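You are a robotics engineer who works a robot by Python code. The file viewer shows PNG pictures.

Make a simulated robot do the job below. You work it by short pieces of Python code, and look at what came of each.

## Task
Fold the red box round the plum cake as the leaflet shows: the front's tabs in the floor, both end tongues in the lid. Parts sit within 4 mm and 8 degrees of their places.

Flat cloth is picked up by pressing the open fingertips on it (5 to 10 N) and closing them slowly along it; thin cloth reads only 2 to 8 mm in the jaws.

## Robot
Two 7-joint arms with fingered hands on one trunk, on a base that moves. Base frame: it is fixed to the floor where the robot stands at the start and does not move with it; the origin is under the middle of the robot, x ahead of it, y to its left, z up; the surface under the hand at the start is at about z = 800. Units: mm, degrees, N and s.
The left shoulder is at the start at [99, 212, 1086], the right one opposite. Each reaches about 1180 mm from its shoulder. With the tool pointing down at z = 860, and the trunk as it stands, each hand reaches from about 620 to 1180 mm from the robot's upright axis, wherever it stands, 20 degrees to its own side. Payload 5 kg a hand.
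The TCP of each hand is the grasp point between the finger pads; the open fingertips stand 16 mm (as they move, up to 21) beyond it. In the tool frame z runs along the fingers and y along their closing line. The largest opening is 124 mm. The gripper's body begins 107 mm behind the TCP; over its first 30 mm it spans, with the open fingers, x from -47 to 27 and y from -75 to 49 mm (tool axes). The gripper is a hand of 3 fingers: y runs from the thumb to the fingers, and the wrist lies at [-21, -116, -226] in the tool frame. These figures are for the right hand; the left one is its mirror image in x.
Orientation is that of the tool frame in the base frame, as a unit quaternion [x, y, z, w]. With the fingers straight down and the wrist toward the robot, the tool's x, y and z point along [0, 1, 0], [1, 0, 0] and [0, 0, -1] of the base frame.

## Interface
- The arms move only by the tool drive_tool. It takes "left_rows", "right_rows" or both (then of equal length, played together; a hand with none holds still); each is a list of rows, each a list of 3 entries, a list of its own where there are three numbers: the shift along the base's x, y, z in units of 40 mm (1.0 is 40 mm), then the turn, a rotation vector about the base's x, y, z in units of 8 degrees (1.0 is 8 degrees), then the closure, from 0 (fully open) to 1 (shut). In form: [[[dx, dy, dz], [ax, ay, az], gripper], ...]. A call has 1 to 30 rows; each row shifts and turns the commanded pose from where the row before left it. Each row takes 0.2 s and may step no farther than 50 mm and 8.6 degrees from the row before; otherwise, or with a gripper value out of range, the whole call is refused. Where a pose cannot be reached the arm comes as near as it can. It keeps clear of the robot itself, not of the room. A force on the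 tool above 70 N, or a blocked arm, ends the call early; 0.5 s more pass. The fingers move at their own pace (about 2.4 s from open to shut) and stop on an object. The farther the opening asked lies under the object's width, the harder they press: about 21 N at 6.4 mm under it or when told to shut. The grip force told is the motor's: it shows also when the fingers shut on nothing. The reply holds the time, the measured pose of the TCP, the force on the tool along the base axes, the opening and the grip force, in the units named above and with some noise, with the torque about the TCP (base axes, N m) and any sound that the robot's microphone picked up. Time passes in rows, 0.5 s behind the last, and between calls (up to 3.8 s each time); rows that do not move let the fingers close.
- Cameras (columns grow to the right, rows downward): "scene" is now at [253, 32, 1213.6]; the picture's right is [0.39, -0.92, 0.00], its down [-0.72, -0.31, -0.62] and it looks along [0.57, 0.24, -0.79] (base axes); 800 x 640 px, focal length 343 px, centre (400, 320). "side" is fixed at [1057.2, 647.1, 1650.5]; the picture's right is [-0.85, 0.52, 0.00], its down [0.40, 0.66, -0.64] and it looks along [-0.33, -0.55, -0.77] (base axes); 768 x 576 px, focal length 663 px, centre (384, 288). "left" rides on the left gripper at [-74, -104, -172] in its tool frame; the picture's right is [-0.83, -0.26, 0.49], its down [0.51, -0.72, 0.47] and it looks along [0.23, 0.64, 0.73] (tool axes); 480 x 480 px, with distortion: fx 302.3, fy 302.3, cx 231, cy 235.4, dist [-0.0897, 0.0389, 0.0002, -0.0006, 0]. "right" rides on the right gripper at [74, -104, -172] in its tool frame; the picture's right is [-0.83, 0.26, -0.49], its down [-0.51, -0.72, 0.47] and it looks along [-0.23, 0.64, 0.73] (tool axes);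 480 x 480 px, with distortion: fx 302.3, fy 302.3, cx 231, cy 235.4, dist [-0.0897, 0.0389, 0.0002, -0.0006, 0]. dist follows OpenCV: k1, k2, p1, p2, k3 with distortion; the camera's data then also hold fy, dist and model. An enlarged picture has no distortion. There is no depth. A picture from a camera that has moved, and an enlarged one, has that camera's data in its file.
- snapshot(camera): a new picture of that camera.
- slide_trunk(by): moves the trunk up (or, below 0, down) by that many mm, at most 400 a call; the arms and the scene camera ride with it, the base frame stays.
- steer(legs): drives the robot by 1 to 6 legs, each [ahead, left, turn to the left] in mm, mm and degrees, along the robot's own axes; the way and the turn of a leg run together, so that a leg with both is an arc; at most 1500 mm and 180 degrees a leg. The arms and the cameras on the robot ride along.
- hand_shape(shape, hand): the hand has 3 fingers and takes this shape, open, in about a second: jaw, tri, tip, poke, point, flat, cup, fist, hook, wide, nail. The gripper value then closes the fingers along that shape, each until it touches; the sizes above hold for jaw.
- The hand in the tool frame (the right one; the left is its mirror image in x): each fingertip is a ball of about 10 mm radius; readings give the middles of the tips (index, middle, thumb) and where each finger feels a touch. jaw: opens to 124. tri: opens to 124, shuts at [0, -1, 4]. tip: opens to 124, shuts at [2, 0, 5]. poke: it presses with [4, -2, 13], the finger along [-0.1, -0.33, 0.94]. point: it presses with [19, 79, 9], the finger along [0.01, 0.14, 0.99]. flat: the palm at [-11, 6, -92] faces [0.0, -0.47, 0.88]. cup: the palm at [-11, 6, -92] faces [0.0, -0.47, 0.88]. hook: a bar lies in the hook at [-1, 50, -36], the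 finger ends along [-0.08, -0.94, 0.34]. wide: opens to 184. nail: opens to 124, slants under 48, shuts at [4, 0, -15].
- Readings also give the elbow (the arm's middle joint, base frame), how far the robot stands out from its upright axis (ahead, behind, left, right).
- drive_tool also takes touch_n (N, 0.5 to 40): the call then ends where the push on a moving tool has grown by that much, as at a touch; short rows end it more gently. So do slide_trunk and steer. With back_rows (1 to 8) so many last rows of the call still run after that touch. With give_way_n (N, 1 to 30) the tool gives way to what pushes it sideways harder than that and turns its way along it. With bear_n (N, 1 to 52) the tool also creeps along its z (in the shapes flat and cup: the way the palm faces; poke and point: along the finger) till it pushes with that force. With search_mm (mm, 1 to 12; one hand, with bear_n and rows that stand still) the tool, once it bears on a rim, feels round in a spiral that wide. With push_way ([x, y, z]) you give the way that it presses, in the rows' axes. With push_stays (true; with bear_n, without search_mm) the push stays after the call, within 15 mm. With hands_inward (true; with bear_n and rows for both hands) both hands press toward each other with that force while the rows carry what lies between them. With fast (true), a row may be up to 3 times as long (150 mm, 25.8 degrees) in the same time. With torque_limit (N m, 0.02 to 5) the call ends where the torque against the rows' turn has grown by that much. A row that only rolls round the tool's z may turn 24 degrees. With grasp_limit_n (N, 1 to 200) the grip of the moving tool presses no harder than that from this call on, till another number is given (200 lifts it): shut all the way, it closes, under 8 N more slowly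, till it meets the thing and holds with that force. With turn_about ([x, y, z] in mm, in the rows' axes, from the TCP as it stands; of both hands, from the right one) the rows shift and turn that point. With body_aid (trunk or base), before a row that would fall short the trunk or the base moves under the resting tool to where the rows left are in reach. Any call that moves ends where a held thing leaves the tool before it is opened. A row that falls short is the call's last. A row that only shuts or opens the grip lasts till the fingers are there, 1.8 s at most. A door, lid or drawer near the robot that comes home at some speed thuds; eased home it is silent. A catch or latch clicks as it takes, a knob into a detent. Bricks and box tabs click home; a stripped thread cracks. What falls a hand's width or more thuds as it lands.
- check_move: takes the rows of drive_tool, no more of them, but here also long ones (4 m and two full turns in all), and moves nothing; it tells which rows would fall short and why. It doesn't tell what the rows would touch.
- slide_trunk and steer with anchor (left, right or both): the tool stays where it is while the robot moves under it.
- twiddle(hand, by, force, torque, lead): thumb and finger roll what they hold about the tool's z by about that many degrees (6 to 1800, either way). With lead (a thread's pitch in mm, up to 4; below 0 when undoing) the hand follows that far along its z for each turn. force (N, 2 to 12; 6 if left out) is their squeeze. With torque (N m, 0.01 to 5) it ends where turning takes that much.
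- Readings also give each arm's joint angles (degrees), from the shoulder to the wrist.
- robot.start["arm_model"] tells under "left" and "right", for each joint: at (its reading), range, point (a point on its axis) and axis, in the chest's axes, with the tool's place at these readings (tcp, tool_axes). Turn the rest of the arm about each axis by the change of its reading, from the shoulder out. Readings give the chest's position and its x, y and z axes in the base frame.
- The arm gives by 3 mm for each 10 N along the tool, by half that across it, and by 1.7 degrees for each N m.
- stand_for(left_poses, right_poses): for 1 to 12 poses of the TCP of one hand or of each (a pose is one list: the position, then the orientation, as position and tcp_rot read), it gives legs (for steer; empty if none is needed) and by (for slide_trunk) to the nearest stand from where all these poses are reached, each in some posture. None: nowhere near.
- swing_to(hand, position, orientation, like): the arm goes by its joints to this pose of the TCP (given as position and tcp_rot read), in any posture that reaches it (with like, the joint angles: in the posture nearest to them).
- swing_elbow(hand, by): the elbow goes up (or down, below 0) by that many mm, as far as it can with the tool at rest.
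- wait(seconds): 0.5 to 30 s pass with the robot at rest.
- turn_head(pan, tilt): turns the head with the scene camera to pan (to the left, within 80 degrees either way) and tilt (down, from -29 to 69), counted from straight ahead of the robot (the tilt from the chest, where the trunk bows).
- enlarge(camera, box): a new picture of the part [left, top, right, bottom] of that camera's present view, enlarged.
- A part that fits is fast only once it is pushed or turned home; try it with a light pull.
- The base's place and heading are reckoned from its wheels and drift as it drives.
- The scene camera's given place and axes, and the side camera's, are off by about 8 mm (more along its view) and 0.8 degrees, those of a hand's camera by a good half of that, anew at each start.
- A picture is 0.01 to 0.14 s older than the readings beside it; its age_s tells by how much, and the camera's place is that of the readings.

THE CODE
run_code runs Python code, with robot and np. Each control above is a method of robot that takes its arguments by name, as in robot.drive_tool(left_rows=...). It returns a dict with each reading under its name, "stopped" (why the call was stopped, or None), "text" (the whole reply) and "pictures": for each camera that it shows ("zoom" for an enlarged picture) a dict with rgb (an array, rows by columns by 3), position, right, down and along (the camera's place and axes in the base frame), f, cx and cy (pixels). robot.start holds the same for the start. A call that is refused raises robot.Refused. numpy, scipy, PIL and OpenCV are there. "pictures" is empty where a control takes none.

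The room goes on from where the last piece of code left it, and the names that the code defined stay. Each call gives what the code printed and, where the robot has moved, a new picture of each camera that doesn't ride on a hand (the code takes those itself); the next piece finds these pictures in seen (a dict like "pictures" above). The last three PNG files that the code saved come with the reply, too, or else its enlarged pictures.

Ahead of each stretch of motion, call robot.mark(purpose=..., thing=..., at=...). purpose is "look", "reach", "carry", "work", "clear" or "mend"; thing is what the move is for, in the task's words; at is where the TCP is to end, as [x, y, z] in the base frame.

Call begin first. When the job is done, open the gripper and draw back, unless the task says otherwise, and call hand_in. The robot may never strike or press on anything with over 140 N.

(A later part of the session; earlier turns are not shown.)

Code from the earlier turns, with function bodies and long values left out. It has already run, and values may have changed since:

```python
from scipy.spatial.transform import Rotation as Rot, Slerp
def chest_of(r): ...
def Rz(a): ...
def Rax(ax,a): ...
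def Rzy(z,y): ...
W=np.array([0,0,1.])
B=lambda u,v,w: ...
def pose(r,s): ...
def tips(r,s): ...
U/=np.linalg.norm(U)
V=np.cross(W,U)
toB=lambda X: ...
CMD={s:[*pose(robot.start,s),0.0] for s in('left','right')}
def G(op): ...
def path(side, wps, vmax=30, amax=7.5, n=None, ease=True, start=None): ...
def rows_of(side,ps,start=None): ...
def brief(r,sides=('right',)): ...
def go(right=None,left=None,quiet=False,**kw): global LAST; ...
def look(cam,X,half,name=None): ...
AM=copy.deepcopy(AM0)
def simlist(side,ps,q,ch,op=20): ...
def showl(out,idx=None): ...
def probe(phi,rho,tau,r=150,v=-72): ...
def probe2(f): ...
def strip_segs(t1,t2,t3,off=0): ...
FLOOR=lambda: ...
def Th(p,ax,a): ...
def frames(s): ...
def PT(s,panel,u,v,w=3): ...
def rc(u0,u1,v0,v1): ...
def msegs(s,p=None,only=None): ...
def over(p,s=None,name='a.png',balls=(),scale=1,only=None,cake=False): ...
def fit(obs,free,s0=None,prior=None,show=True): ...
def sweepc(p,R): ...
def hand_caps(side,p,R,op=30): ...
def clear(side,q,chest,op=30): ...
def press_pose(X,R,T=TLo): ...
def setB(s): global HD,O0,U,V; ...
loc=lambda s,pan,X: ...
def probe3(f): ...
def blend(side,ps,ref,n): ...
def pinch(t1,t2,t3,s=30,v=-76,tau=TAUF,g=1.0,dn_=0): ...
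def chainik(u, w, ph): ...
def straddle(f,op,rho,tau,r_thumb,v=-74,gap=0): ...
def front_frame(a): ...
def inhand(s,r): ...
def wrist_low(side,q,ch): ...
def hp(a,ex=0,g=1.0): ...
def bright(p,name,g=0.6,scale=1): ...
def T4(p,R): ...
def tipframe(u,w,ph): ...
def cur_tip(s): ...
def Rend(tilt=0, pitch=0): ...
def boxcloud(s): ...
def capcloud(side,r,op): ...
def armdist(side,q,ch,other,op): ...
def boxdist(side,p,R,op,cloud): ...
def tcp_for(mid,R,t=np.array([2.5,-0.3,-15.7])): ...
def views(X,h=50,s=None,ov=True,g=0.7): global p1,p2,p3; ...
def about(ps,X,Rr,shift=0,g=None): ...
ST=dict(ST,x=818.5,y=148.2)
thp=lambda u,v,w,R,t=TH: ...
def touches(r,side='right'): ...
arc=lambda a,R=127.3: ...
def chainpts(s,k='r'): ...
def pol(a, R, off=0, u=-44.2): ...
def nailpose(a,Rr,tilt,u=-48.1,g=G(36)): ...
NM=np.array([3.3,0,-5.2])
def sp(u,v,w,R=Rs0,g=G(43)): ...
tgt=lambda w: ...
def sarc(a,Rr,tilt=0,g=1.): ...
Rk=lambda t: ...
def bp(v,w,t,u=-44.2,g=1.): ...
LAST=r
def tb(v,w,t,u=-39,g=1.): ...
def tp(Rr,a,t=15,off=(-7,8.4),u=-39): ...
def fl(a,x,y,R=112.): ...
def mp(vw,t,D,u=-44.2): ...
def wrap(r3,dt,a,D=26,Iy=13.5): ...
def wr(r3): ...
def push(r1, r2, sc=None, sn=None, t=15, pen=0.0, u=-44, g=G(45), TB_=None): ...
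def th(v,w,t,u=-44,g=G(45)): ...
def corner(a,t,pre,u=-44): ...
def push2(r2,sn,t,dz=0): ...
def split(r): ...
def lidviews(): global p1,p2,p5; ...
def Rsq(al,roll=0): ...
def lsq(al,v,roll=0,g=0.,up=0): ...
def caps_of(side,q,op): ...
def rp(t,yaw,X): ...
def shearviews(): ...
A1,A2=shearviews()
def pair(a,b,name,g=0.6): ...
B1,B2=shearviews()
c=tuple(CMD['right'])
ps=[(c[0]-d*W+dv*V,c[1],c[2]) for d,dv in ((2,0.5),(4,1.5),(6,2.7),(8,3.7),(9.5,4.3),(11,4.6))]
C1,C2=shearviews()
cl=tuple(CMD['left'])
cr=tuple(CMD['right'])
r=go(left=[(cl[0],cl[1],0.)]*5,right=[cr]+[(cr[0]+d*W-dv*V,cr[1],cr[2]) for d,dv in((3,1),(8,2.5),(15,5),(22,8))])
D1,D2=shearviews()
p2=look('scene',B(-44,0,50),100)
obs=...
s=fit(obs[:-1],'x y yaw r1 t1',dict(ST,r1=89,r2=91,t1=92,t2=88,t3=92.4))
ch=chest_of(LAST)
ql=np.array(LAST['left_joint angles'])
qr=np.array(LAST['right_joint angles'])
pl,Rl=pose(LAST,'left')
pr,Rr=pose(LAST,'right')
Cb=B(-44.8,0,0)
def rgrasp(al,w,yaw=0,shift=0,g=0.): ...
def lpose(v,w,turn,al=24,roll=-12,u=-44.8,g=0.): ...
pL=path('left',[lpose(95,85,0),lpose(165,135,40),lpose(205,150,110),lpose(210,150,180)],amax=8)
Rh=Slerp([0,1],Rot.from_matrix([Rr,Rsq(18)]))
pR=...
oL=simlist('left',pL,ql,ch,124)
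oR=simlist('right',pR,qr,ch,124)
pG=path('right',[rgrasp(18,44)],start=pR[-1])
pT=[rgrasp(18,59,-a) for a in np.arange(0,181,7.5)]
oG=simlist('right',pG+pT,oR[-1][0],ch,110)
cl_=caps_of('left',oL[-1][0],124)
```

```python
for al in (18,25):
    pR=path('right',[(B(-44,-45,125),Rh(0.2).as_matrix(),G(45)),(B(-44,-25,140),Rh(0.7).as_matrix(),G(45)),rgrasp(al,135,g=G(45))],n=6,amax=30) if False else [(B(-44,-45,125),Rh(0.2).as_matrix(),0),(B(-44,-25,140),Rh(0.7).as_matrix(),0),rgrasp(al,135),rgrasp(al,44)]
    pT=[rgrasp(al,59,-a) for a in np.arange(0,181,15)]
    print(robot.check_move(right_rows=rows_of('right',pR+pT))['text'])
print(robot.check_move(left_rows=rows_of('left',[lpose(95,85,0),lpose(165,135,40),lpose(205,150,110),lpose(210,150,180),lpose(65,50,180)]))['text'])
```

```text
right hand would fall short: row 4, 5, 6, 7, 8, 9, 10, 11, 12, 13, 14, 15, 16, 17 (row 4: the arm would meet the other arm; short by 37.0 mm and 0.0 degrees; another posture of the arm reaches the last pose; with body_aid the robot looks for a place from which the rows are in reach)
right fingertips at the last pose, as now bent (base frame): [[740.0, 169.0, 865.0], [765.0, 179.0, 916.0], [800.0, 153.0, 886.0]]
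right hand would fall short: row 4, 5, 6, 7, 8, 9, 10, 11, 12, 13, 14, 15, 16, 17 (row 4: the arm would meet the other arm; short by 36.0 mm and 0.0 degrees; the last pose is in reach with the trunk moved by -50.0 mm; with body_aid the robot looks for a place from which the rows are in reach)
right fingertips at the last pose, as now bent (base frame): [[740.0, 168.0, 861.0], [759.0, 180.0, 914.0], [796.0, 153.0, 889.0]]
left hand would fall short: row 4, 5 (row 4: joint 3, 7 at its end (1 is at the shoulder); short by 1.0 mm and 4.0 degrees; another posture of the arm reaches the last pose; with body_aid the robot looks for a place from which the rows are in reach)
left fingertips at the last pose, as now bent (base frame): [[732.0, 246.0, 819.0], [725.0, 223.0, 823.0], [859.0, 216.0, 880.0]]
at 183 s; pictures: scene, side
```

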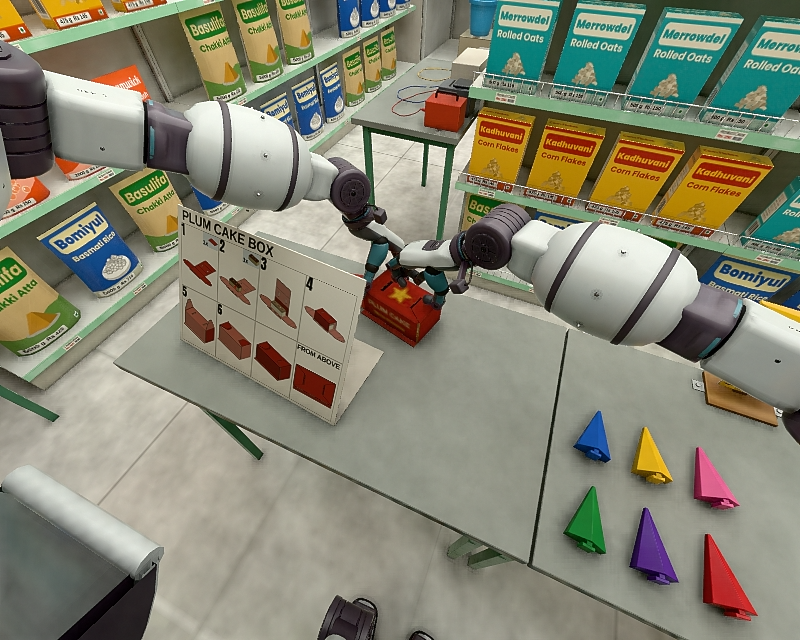

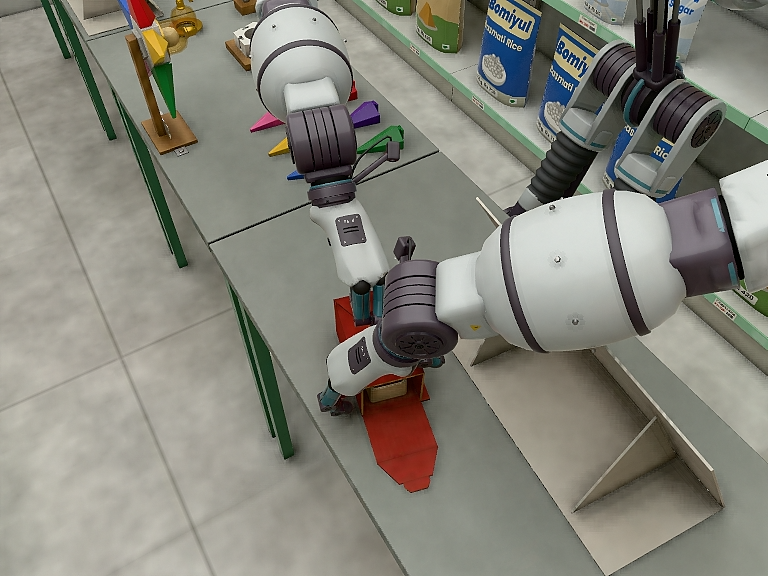

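```python
print(AM['right']['range'],AM['left']['range'])
al=18;SH=-25*V+8*U
def rg(w,turn,f=0.,g=0.):   # turn 0: thumb far; 180: thumb near
    R=Rz(180-turn)@Rsq(al);return (Cb+w*W+f*SH-R@np.array([-3,0,3.5]),R,g)
Rh=Slerp([0,1],Rot.from_matrix([Rr,rg(44,0)[1]]))
pR=path('right',[(B(-44,-45,122),Rh(0.2).as_matrix(),G(45)),(B(-44,-25,138),Rh(0.7).as_matrix(),G(45)),rg(135,0,g=G(45))],amax=8)
pL=path('left',[lpose(85,85,0),lpose(140,125,0,22,-16),lpose(190,150,0,20,-20)],n=len(pR))
oL=simlist('left',pL,ql,ch,124);oR=simlist('right',pR,qr,ch,124)
for i in range(0,len(pL),2): print(i,oL[i][0].round().astype(int),oL[i][2].round(),oL[i][3],'|',oR[i][0].round().astype(int),oR[i][2].round(),oR[i][3],armdist('right',oR[i][0],ch,caps_of('left',oL[i][0],124),60))
pG=path('right',[rg(44,0)],start=pR[-1])
pT=[rg(59,a,a/180) for a in np.arange(0,181,7.5)]+[rg(44,180,1)]
oG=simlist('right',pG+pT,oR[-1][0],ch,110);cl_=caps_of('left',oL[-1][0],124)
for i in list(range(0,len(oG),3))+[len(oG)-1]: print(i,oG[i][0].round().astype(int),oG[i][2].round(),oG[i][3],armdist('right',oG[i][0],ch,cl_,110))
Rs0=Rzy(-W,U)
def sp2(v,w,R=Rs0): return (B(-44.8,v,w)+SH-R@NM,R,G(43))
pS=path('right',[rg(125,180,1),sp2(-140,125),sp2(-199,30),sp2(-199,1)],start=pT[-1])
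pA_=[(pol(a,116)+SH-Rs0@NM,Rs0,1) for a in range(10,71,10)]
oS=simlist('right',pS+pA_,oG[-1][0],ch,43);showl(oS,range(0,len(oS),2))
```

```text
[[-66.0, 170.0], [-23.0, 147.0], [-147.0, 147.0], [2.0, 144.0], [-164.0, 164.0], [-115.0, 115.0], [-172.0, 172.0]] [[-66.0, 170.0], [-23.0, 147.0], [-147.0, 147.0], [2.0, 144.0], [-164.0, 164.0], [-115.0, 115.0], [-172.0, 172.0]]
0 [ 113   54 -121   93   99  -45   20] [ 473.  511. 1310.] (32, 'bulge') | [ 89  21 -87  93  75 -46  -8] [ 595. -416. 1149.] (122, 'cam') (23, 'fing1', 'palm')
2 [ 114   55 -120   93  100  -47   18] [ 467.  516. 1315.] (42, 'bulge') | [ 91  20 -86  92  83 -50 -22] [ 601. -412. 1162.] (127, 'fing2') (42, 'fing1', 'thumb1')
4 [ 115   56 -119   92  102  -49   16] [ 458.  523. 1320.] (54, 'bulge') | [ 92  18 -85  88  91 -57 -38] [ 610. -392. 1172.] (113, 'fing2') (57, 'fing1', 'thumb1')
6 [ 115   58 -118   90  105  -50   11] [ 445.  532. 1321.] (62, 'bulge') | [ 94  14 -85  83  96 -65 -53] [ 620. -358. 1183.] (99, 'fing1') (80, 'fing1', 'thumb1')
8 [ 115   60 -116   88  109  -52    6] [ 434.  540. 1321.] (69, 'bulge') | [ 96   9 -86  78  99 -73 -68] [ 629. -319. 1195.] (85, 'fing1') (103, 'fing1', 'thumb2')
10 [ 115   61 -115   86  112  -53    2] [ 424.  547. 1319.] (74, 'bulge') | [ 97   5 -87  73 100 -80 -80] [ 633. -282. 1207.] (76, 'fing1') (117, 'flange', 'cam')
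12 [ 115   62 -113   83  115  -54   -2] [ 418.  550. 1317.] (77, 'bulge') | [ 99   1 -89  70 100 -85 -90] [ 634. -250. 1217.] (71, 'fing1') (109, 'wrist', 'cam')
14 [ 114   63 -112   81  117  -55   -4] [ 415.  553. 1316.] (79, 'bulge') | [ 99  -2 -90  67  99 -88 -96] [ 634. -229. 1224.] (69, 'fing1') (103, 'wrist', 'cam')
0 [ 99  -2 -90  67  99 -88 -97] [ 633. -228. 1220.] (71, 'fing1') (102, 'wrist', 'cam')
3 [ 96  -3 -92  65  97 -85 -99] [ 627. -223. 1197.] (62, 'fing1') (106, 'wrist', 'cam')
6 [  94   -3  -93   62   96  -84 -100] [ 621. -216. 1178.] (42, 'fing2') (115, 'wrist', 'cam')
9 [ 94  -1 -92  65  96 -80 -85] [ 625. -233. 1182.] (53, 'fing1') (123, 'wrist', 'cam')
12 [ 94   1 -92  69  93 -73 -62] [ 625. -256. 1179.] (63, 'fing1') (134, 'palm', 'thumb2')
15 [ 94   4 -92  73  87 -67 -38] [ 626. -278. 1179.] (87, 'fing2') (123, 'palm', 'fing2')
18 [ 94   6 -93  77  80 -63 -11] [ 626. -295. 1181.] (67, 'cam') (106, 'fing1', 'fing2')
21 [ 94   7 -94  81  70 -64  16] [ 626. -307. 1181.] (48, 'cam') (99, 'fing1', 'fing2')
24 [ 94   8 -93  83  62 -68  42] [ 625. -311. 1178.] (51, 'cam') (110, 'fing1', 'fing2')
27 [ 93   8 -93  85  56 -76  66] [ 623. -308. 1170.] (68, 'cam') (134, 'fing1', 'fing2')
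30 [ 92   7 -91  85  53 -84  88] [ 620. -299. 1160.] (68, 'wrist') (132, 'cam', 'cam')
32 [ 90   6 -91  83  52 -86  95] [ 616. -294. 1149.] (61, 'wrist') (125, 'cam', 'thumb1')
    0 e0.0 [ 91   6 -90  84  53 -88  95] [ 619 -296 1158] (66, 'wrist')
    2 e0.0 [ 94   7 -88  87  55 -91  95] [ 626 -299 1181] (87, 'wrist')
    4 e0.0 [ 95   7 -88  89  54 -92  97] [ 628 -305 1190] (88, 'wrist')
    6 e0.0 [ 95  13 -91 100  48 -94 101] [ 623 -356 1192] (76, 'cam')
    8 e0.0 [ 96  21 -95 111  40 -95 106] [ 609 -420 1195] (55, 'cam')
    10 e0.0 [ 94  26 -97 115  36 -94 107] [ 593 -457 1187] (75, 'cam')
    12 e0.0 [  91   29 -101  115   31  -91  108] [ 577 -477 1165] (84, 'thumb1')
    14 e0.0 [  89   28 -102  112   28  -88  109] [ 571 -476 1147] (46, 'thumb1')
    16 e0.0 [  89   28 -102  112   29  -89  109] [ 574 -472 1150] (52, 'thumb1')
    18 e0.0 [  92   27 -100  114   32  -91  108] [ 584 -464 1166] (90, 'thumb1')
    20 e0.0 [ 93  24 -98 113  35 -94 107] [ 596 -443 1179] (65, 'cam')
    22 e0.0 [ 95  20 -96 110  37 -95 107] [ 609 -411 1186] (42, 'cam')
at 183 s; pictures: none, as the robot has not moved
```

```python
robot.mark(purpose='reach',thing="red box",at=pR[-1][0].tolist())
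r=go(right=pR,left=pL)
ch=chest_of(r);print(clear('left',np.array(r['left_joint angles']),ch,124)[0],clear('right',np.array(r['right_joint angles']),ch,124)[0])
r=robot.hand_shape(shape='jaw',hand='right');LAST=r;CMD['right'][2]=0.;brief(r)
print([toB(t) for t in tips(r,'right')])
p1=look('side',B(-44,20,40),130);p2=look('scene',B(-44,0,50),110);over(p1,ST,'a.png');over(p2,ST,'b.png')
```

```text
t 187.9 stopped: None
right [774.6 162.7 935.3] err [-2.2  2.  -3. ] 0.6 F [0.0, 0.1, 0.1] T [0.03, -0.01, 0.01] op 44.2 gf 0.1 q [100.0, -2.3, -91.2, 66.8, 100.3, -87.9, -96.6] elb [632.4, -224.0, 1226.0]
left [827.7 347.2 953.8] err [-1.8 -0.4  0.7] 0.5 F [0.4, -0.8, -0.5] T [0.02, 0.01, 0.0] op 118.1 gf 0.0 q [114.5, 62.8, -112.7, 81.9, 117.3, -55.1, -4.6] elb [413.1, 552.8, 1317.0]
  > left joints allow a turn about the tool's z of: [90.0, -160.0]
  > right joints allow a turn about the tool's z of: [190.0, -90.0]
{'stand': (78, 'bulge'), 'lant': (737, 'fing2'), 'pyr': (606, 'fing2'), 'table': (189, 'palm')} {'stand': (66, 'fing1'), 'lant': (272, 'elbow'), 'pyr': (324, 'elbow'), 'table': (182, 'palm')}
t 189.1 stopped: None
right [774.6 162.5 935.3] err [-2.2  1.8 -3. ] 0.6 F [0.0, -0.2, -0.6] T [0.0, -0.01, -0.01] op 115.0 gf 0.1 q [100.0, -2.3, -91.2, 66.8, 100.3, -87.9, -96.6] elb [632.4, -224.0, 1226.0]
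[array([-112.3,  -11.5,  110.6]), array([-111.8,   13.7,  108.8]), array([ 19.7,  -4. , 153.8])]
at 191 s; pictures: scene, side, a.png, b.png
```

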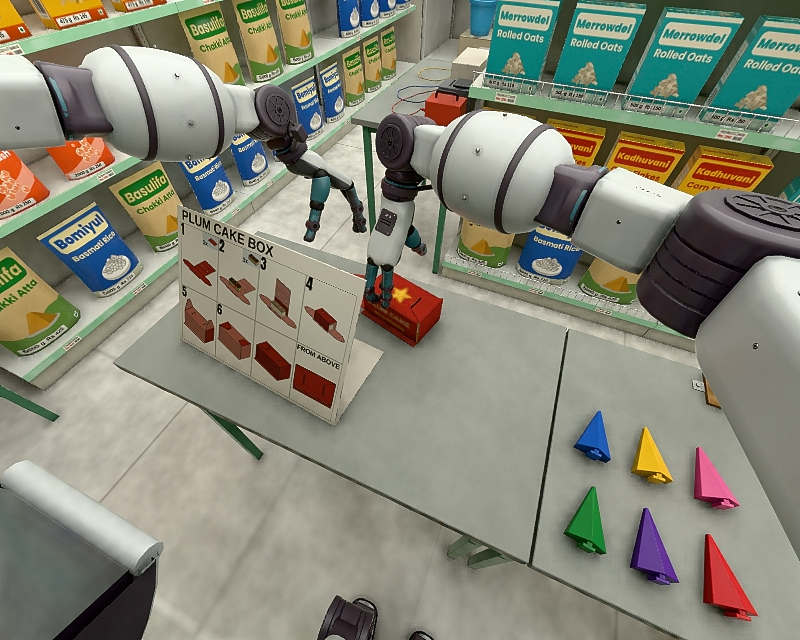

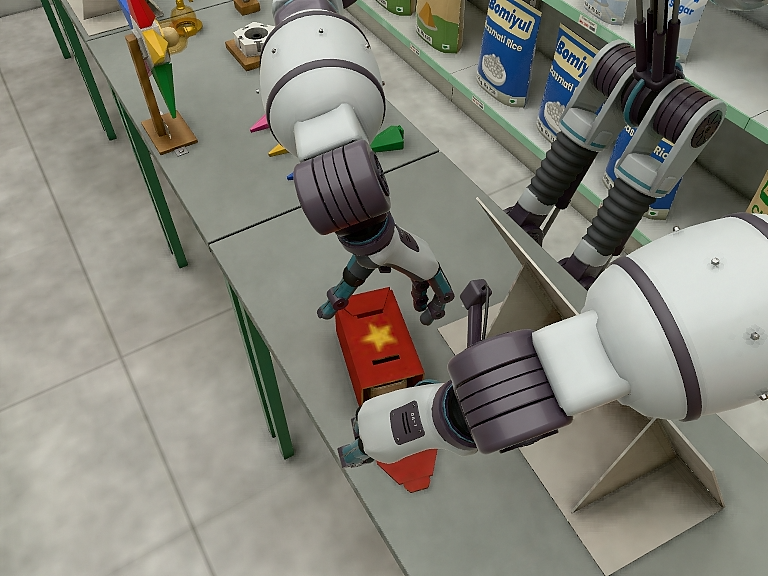

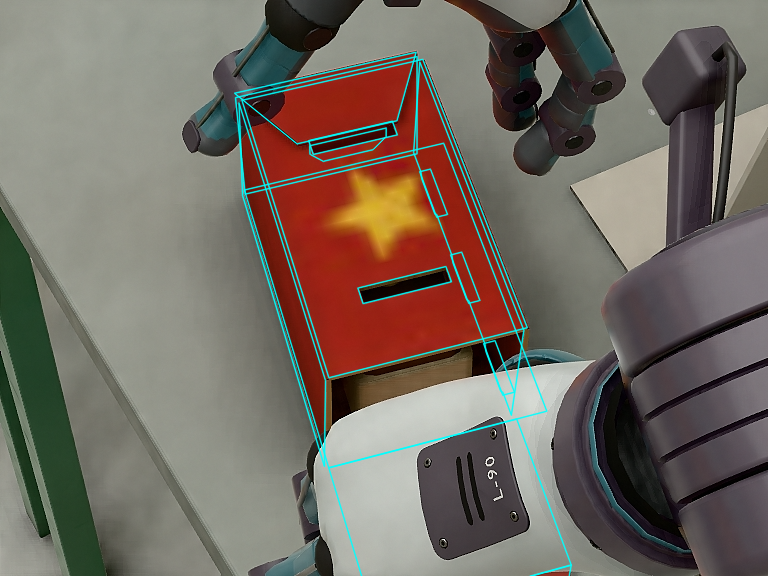

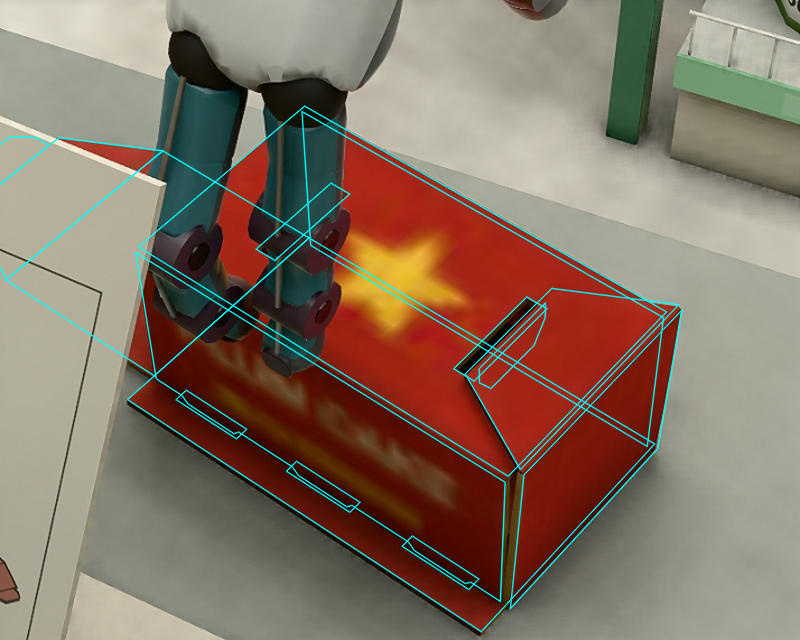

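```python
CMD['right'][0]=pose(LAST,'right')[0]
g0=rg(44,0);g0=(g0[0]+2.5*V,g0[1],0.)
pG=path('right',[g0],n=6)
robot.mark(purpose='reach',thing="red box",at=g0[0].tolist())
r=go(right=pG,quiet=True,touch_n=None) if False else go(right=pG)
print([toB(t) for t in tips(r,'right')],touches(r))
e=toB(tips(r,'right')[[0,2]].mean(0))[0]+44.8;print('off centre',e)
g1=(g0[0]-e*U,g0[1],G(80))
r=go(right=[g1]*4,grasp_limit_n=12)
print([toB(t) for t in tips(r,'right')],touches(r))
p1=look('side',B(-44,20,40),130);p2=look('scene',B(-44,0,50),110);over(p1,ST,'a.png');over(p2,ST,'b.png')
```

```text
t 192.9 stopped: None
right [778.5 161.4 849.8] err [ 1.1 -1.7  2.5] 0.6 F [1.0, -0.6, -0.3] T [-0.01, 0.01, -0.01] op 120.6 gf 0.0 q [94.3, -4.0, -93.8, 61.3, 96.6, -84.0, -100.7] elb [621.6, -210.2, 1180.4]
  > right joints allow a turn about the tool's z of: [230.0, -90.0]
[array([-109.2,  -11.6,   24.3]), array([-111.2,   13.9,   23. ]), array([24.9, -1.7, 69.1])] None
off centre 2.664486895570576
t 194.4 stopped: None
right [776.1 162.4 850.6] err [ 1.3 -1.4  3.3] 0.7 F [1.6, -0.1, 0.9] T [0.06, 0.12, -0.03] op 102.9 gf 12.1 q [94.3, -3.8, -93.8, 61.9, 96.5, -83.9, -100.3] elb [624.5, -213.7, 1181.1]
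  > left_mean force: [-0.03, 0.08, -0.09]
  > right_mean force: [0.47, -0.02, 0.6]
  > right_touch: [[8.4, 47.0, 7.4], [-15.2, 47.3, 6.6], [1.4, -52.6, -9.0]]
  > right joints allow a turn about the tool's z of: [230.0, -90.0]
[array([-97.6, -11.1,  28.2]), array([-97.9,  14.4,  29.6]), array([13.5, -1.5, 64.5])] [array([-89.5, -10.2,  29.4]), array([-90. ,  13.4,  29.8]), array([ 0.4, -2.7, 75.1])]
at 196 s; pictures: scene, side, a.png, b.png
```

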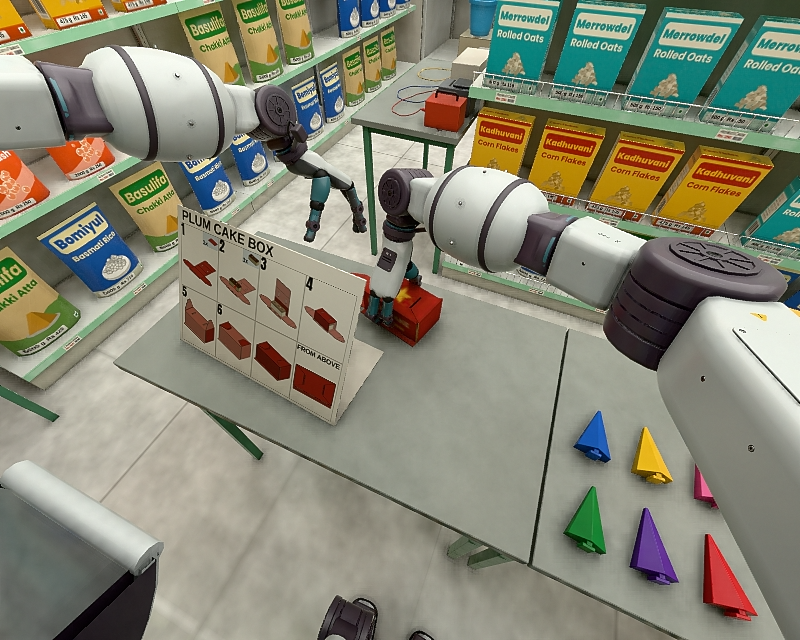

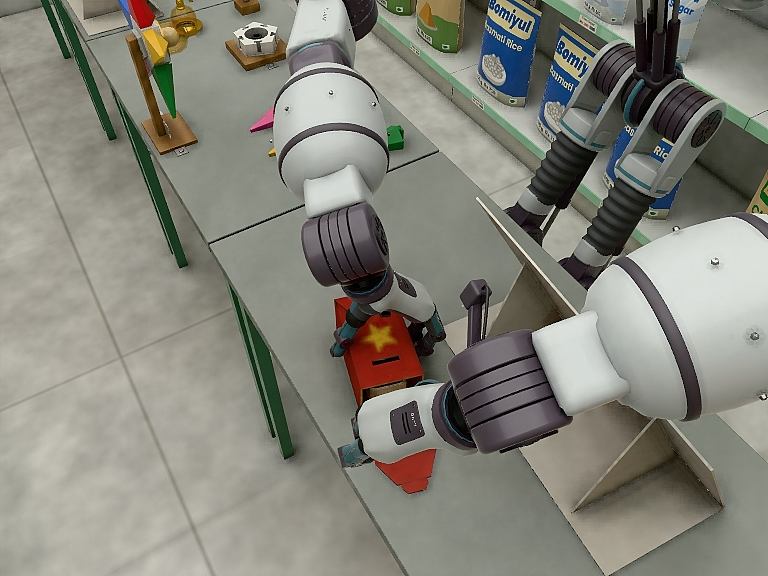

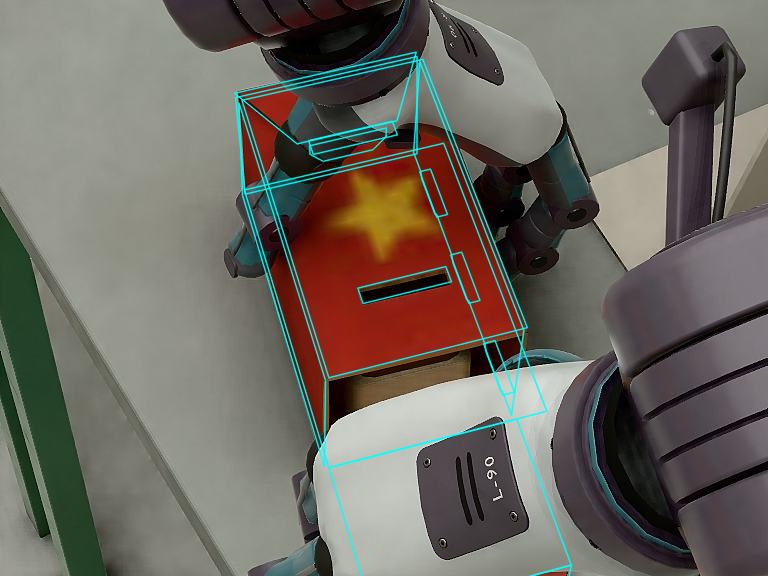

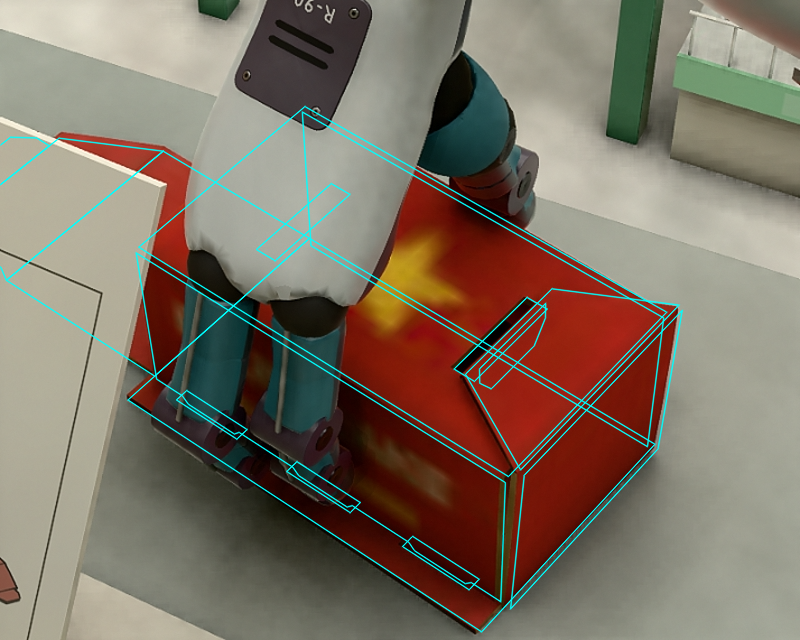

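```python
g1=tuple(CMD['right'])
robot.mark(purpose='carry',thing="red box",at=(g1[0]+9*W).tolist())
r=go(right=[(g1[0]+d*W,g1[1],g1[2]) for d in (2,5.5,8.5,9.5,9.5,9.5)])
print([toB(t) for t in tips(r,'right')],touches(r))
s=dict(ST,z=808.5)
p1=look('side',B(-44,20,40),130);p2=look('scene',B(-44,0,50),110);over(p1,s,'a.png');over(p2,s,'b.png')
```

```text
t 198.0 stopped: None
right [774.8 164.1 859. ] err [-0.   0.3  2.2] 0.6 F [0.4, 0.2, -3.0] T [0.0, -0.01, 0.0] op 96.8 gf 12.1 q [94.7, -3.7, -93.3, 62.5, 96.6, -84.5, -99.8] elb [623.3, -211.3, 1186.6]
  > left_mean force: [-0.15, -0.06, -0.04]
  > right_mean force: [-0.33, -0.5, -3.25]
  > right_touch: [[7.8, 46.3, 6.2], [-16.5, 46.2, 6.7], [1.1, -50.7, -9.8]]
  > right joints allow a turn about the tool's z of: [230.0, -90.0]
[array([-98.2,  -8.8,  37.7]), array([-98.1,  14.8,  37.9]), array([ 9.1,  0.4, 72.8])] [array([-90.8,  -8.3,  39. ]), array([-90.6,  16. ,  38.3]), array([-3.4, -1. , 83.9])]
at 200 s; pictures: scene, side, a.png, b.png
```

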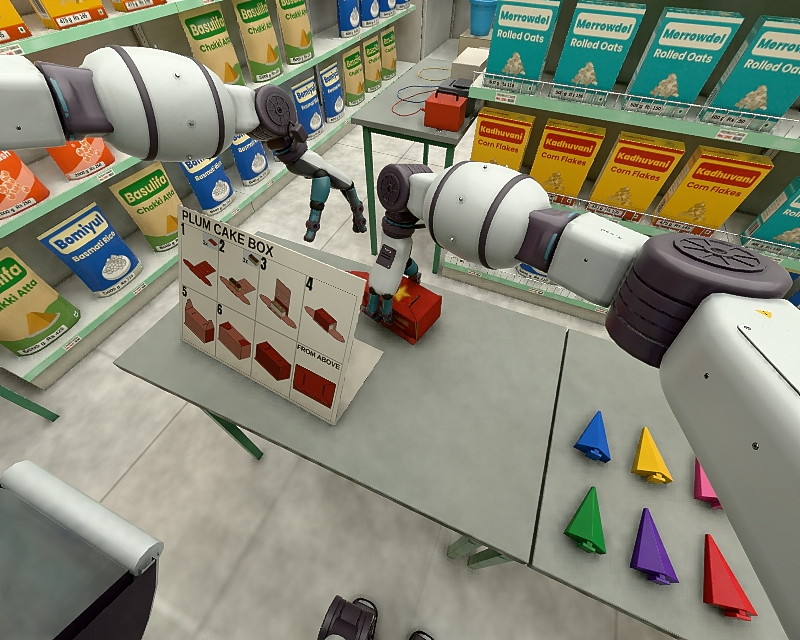

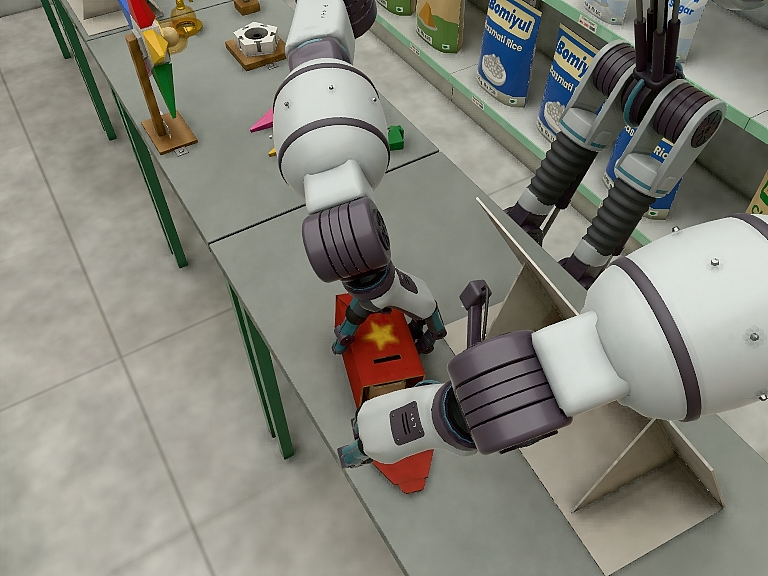

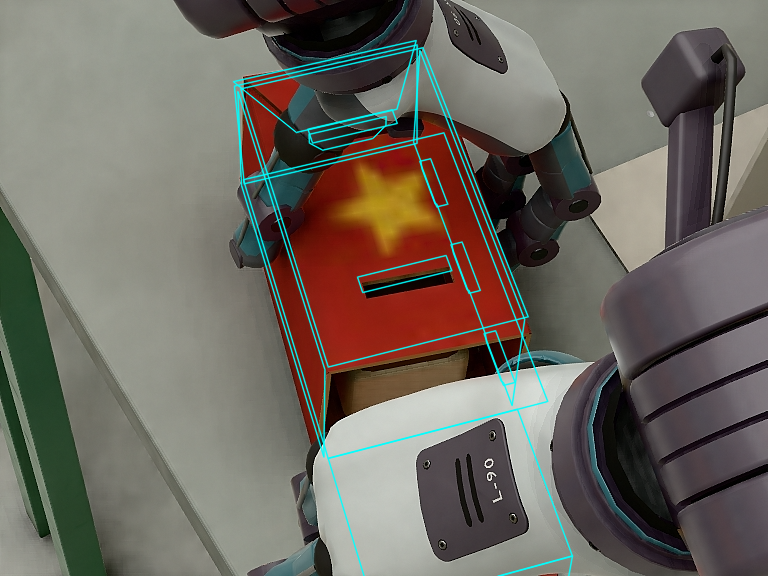

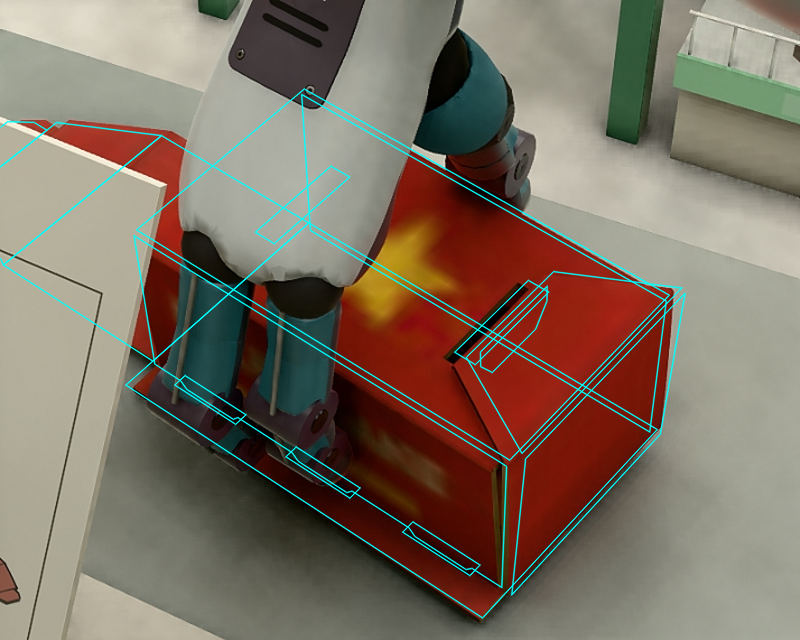

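```python
r=robot.wait(seconds=0.5);LAST=r;print(r['right_opening'],r['right_mean force'],[toB(t) for t in tips(r,'right')],touches(r))
p1=look('side',B(-44,20,40),130);p2=look('scene',B(-44,0,50),110);bright(p1,'a.png',0.7,1);bright(p2,'b.png',0.7,1)
p3=robot.snapshot(camera='left')['pictures']['left'];bright(p3,'c.png',0.7,1.5)
```

```text
96.7 [-0.07, -0.43, -2.75] [array([-97.3,  -8.5,  38.6]), array([-97.5,  15.2,  38.1]), array([ 9.1,  0.5, 72.3])] [array([-89.2, -10. ,  38.2]), array([-89.7,  14.9,  37.7]), array([-3.1,  0.1, 84.3])]
at 205 s; pictures: scene, side, a.png, b.png, c.png
```

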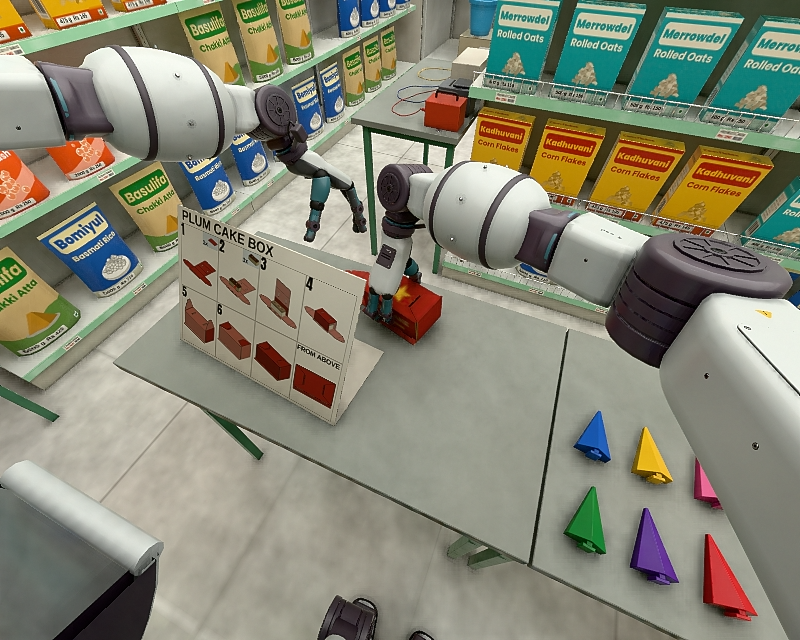

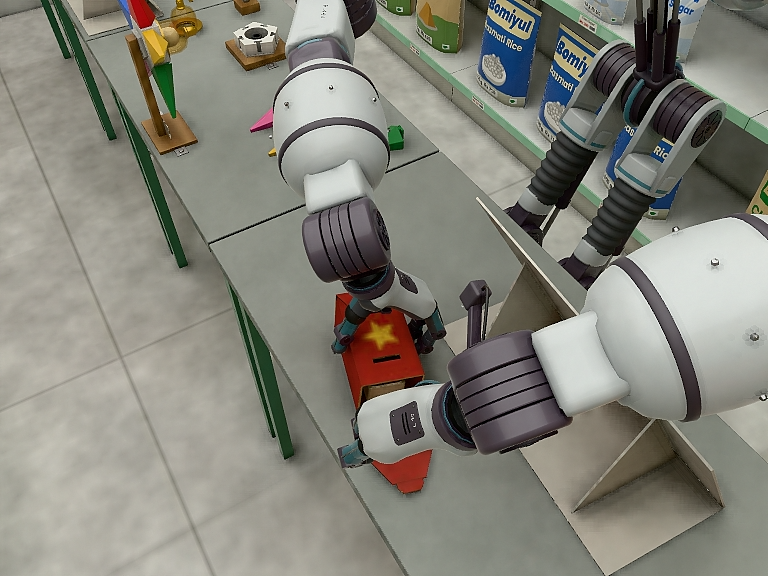

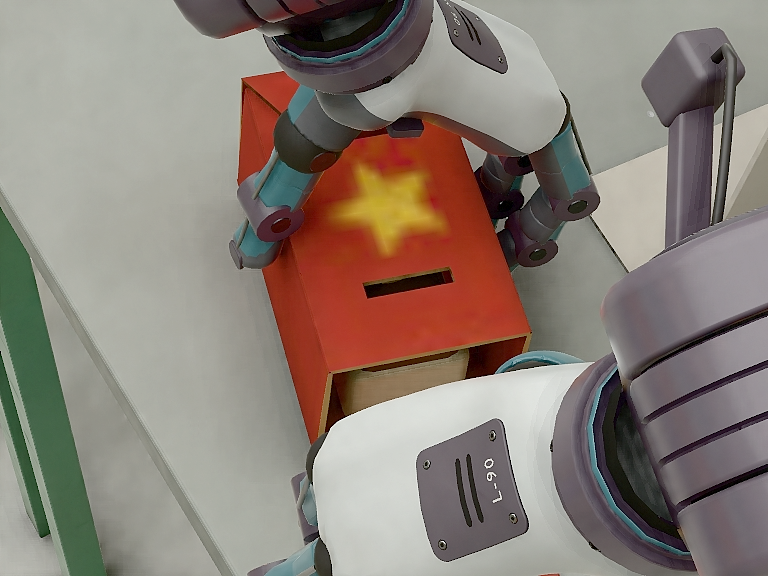

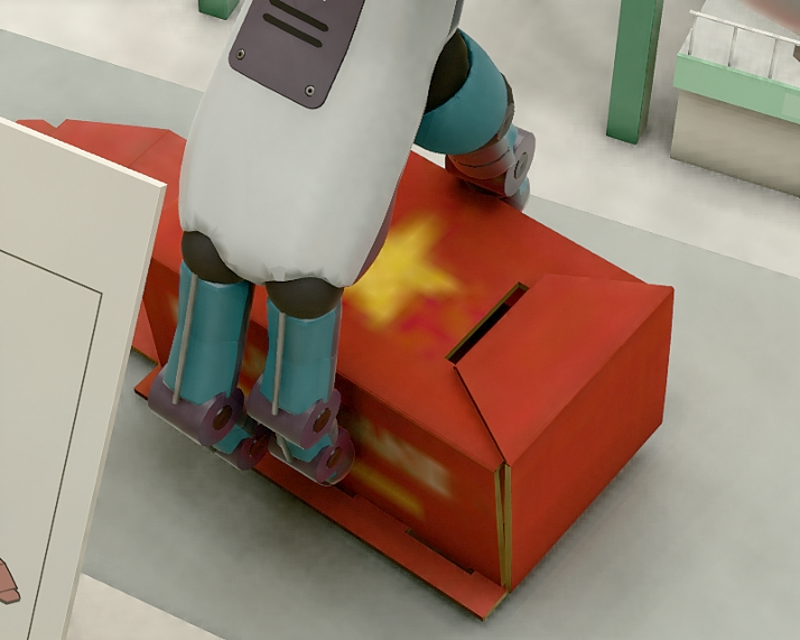

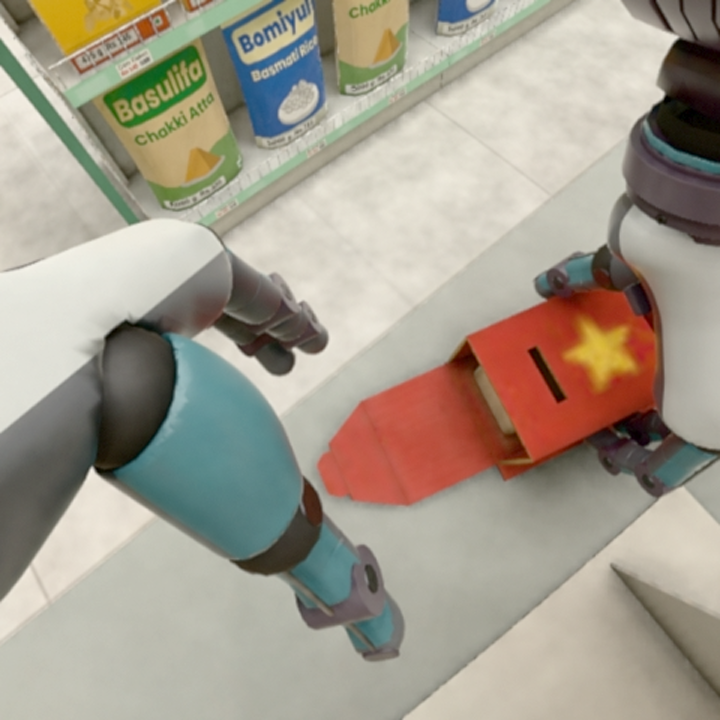

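```python
pa=look('scene',B(-90,-55,12),32);bright(pa,'a.png',0.6,1)
pb=look('left',B(-75,78,25),45);bright(pb,'b.png',0.6,1.5)
pc=robot.snapshot(camera='right')['pictures']['right'];bright(pc,'c.png',0.7,1.5)
obs=[(p2,(134,390),'floor',(-102.6,80,0)),(p2,(483,621),'floor',(-102.6,-80,0)),(p2,(664,421),'endr',(0,-80,0)),(p2,(446,358),'lid',(135.8,-38,0)),(p2,(520,282),'lid',(95.8,-38,0)),(p2,(673,287),'endr',(0,-155,0)),(p2,(511,464),'endr',(-88.2,-155,0)),
(p1,(242,79),'endr',(0,-155,0)),(p1,(329,371),'lid',(72,78,0)),(p1,(531,333),'lid',(160,78,0)),(p1,(363,283),'lid',(95.8,38,0)),(p1,(453,283),'lid',(135.8,46.3,0)),(p2,(170,128),'endl',(0,155,3))]
s=fit(obs,'x y z yaw pitch roll t1',dict(ST,z=808));s['t2']=180-s['t1']
s=fit(obs,'x y z yaw pitch roll t1',s);SL=s
print([toB(PT(s,'floor',u,v,0)).round(1) for u in (0,-102.6) for v in(-80,80)])
```

```text
{'x': 826.4, 'y': 151.3, 'z': 810.1, 'yaw': -15.8, 'pitch': 4.4, 'roll': -1.1, 't1': 92.4} res [1, 1, 0, -1, 0, 0, -3, 0, -2, -2, 2, 1, 0, 1, -3, 0, 1, 0, -1, -1, -2, 0, 2, -1, 1, 0]
{'x': 826.5, 'y': 151.3, 'z': 810.0, 'yaw': -15.8, 'pitch': 4.4, 'roll': -1.1, 't1': 92.5} res [1, 1, 0, -1, 0, 1, -4, -1, -2, -2, 2, 1, 0, 1, -4, 1, 2, 0, -1, -1, -2, 0, 2, -1, 1, 0]
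[array([  3.4, -79.2,  11.5]), array([ 5.7, 80.8,  8.5]), array([-98.9, -77.8,   3.6]), array([-96.6,  82.1,   0.5])]
at 210 s; pictures: a.png, b.png, c.png
```

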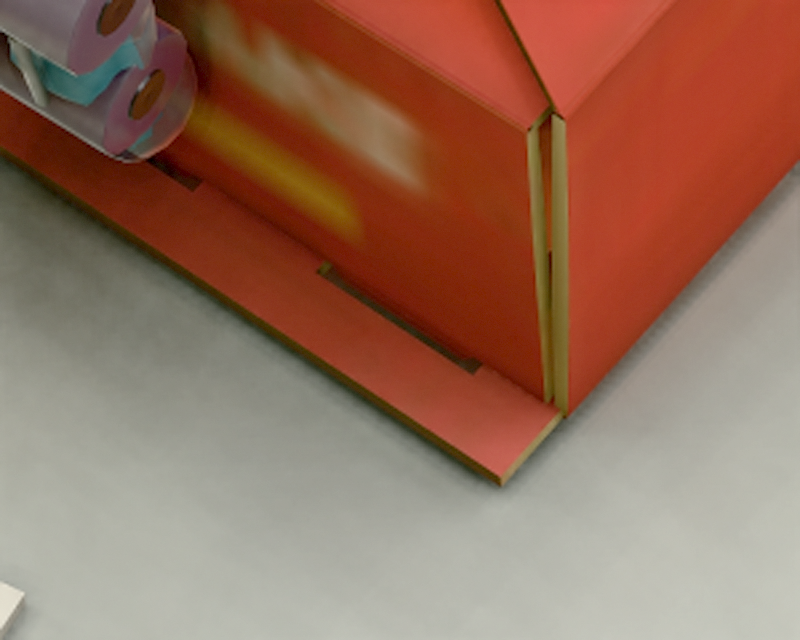

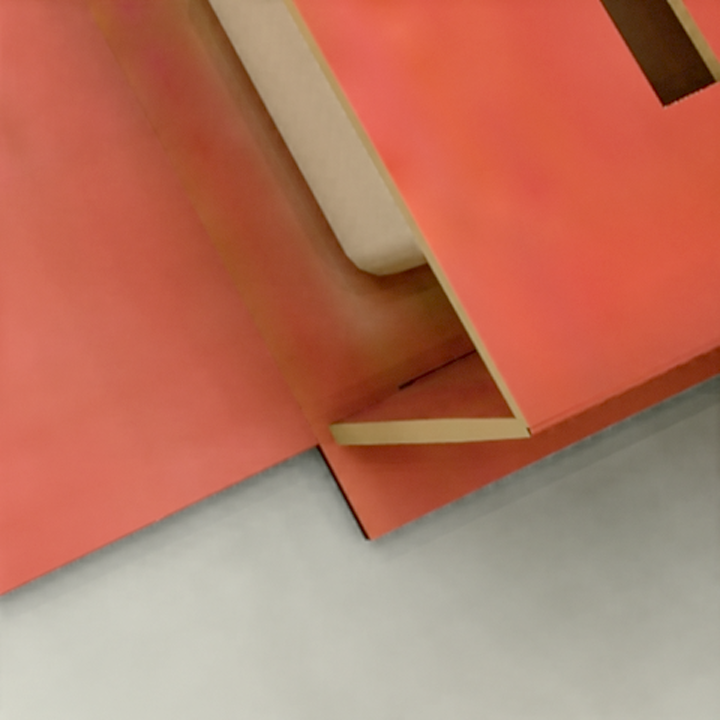

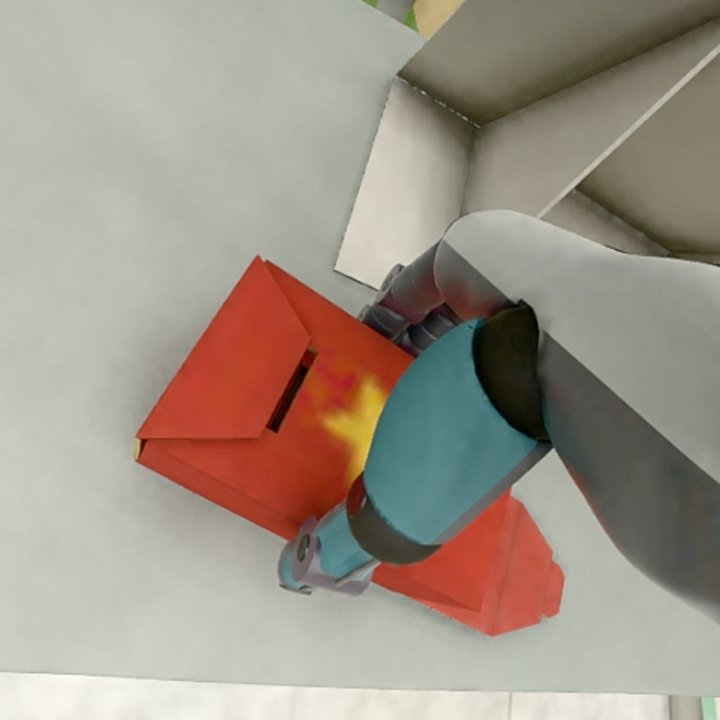

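```python
g2=tuple(CMD['right']);Xb=PT(SL,'floor',-44.2,0,0);print(toB(Xb))
Rb=frames(SL)['floor'][:3,:3];Rlev=Rz(SL['yaw'])@Rb.T
Xend=B(-44.2,0,0)+SH
def carry(turn,w,lev=1.):
    f=turn/180;Rl_=Rot.from_rotvec(Rot.from_matrix(Rlev).as_rotvec()*lev).as_matrix()
    X=(1-f)*Xb+f*Xend;X[2]=800+w
    return about(g2,Xb,Rz(-turn*(179.3/180))@Rl_,X-Xb,G(75))
ts=[0,1.5,5,11]+list(np.linspace(18.5,161.5,19))+[169,175,178.5,180]
pT=[carry(0,8.5,0.5)]+[carry(a,10 if a<170 else 10-(a-170)*0.5) for a in ts]
ch=chest_of(LAST);oG=simlist('right',pT,np.array(LAST['right_joint angles']),ch,110);cl_=caps_of('left',np.array(LAST['left_joint angles']),124)
print(len(pT),min(o[3] for o in oG),max(o[1] for o in oG),min(armdist('right',o[0],ch,cl_,110) for o in oG),oG[-1][0].round())
robot.mark(purpose='carry',thing="red box",at=carry(180,0)[0].tolist())
r=go(right=pT,grasp_limit_n=15)
print([toB(t) for t in tips(r,'right')],touches(r))
p1=look('side',B(-44,-50,30),150);p2=look('scene',B(-44,-60,40),140);bright(p1,'a.png',0.7,1);bright(p2,'b.png',0.7,1)
```

```text
[-39.5   1.4   6.6]
28 (42, 'cam') 0.0006882858251334998 (93, 'fing1', 'fing2') [ 89.   6. -89.  85.  46. -90.  94.]
t 215.8 stopped: None
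right [786.1 137.8 857.3] err [ 0.  -0.7  1.5] 0.8 F [0.3, 0.9, -2.9] T [-0.04, 0.04, 0.01] op 92.9 gf 14.5 q [92.2, 5.8, -93.5, 85.5, 49.0, -86.9, 97.4] elb [621.6, -292.9, 1163.4]
  > right_touch: [[8.8, 44.9, 6.7], [-15.4, 43.2, 6.1], [0.0, -49.6, -10.5]]
  > right joints allow a turn about the tool's z of: [100.0, -180.0]
[array([ 19.1, -14.3,  41.1]), array([ 18.3, -38.2,  40.2]), array([-86.8, -23.6,  66.3])] [array([ 11.2, -13.5,  40.6]), array([ 10. , -37.7,  41.7]), array([-76.8, -23.1,  78.7])]
at 218 s; pictures: scene, side, a.png, b.png
```

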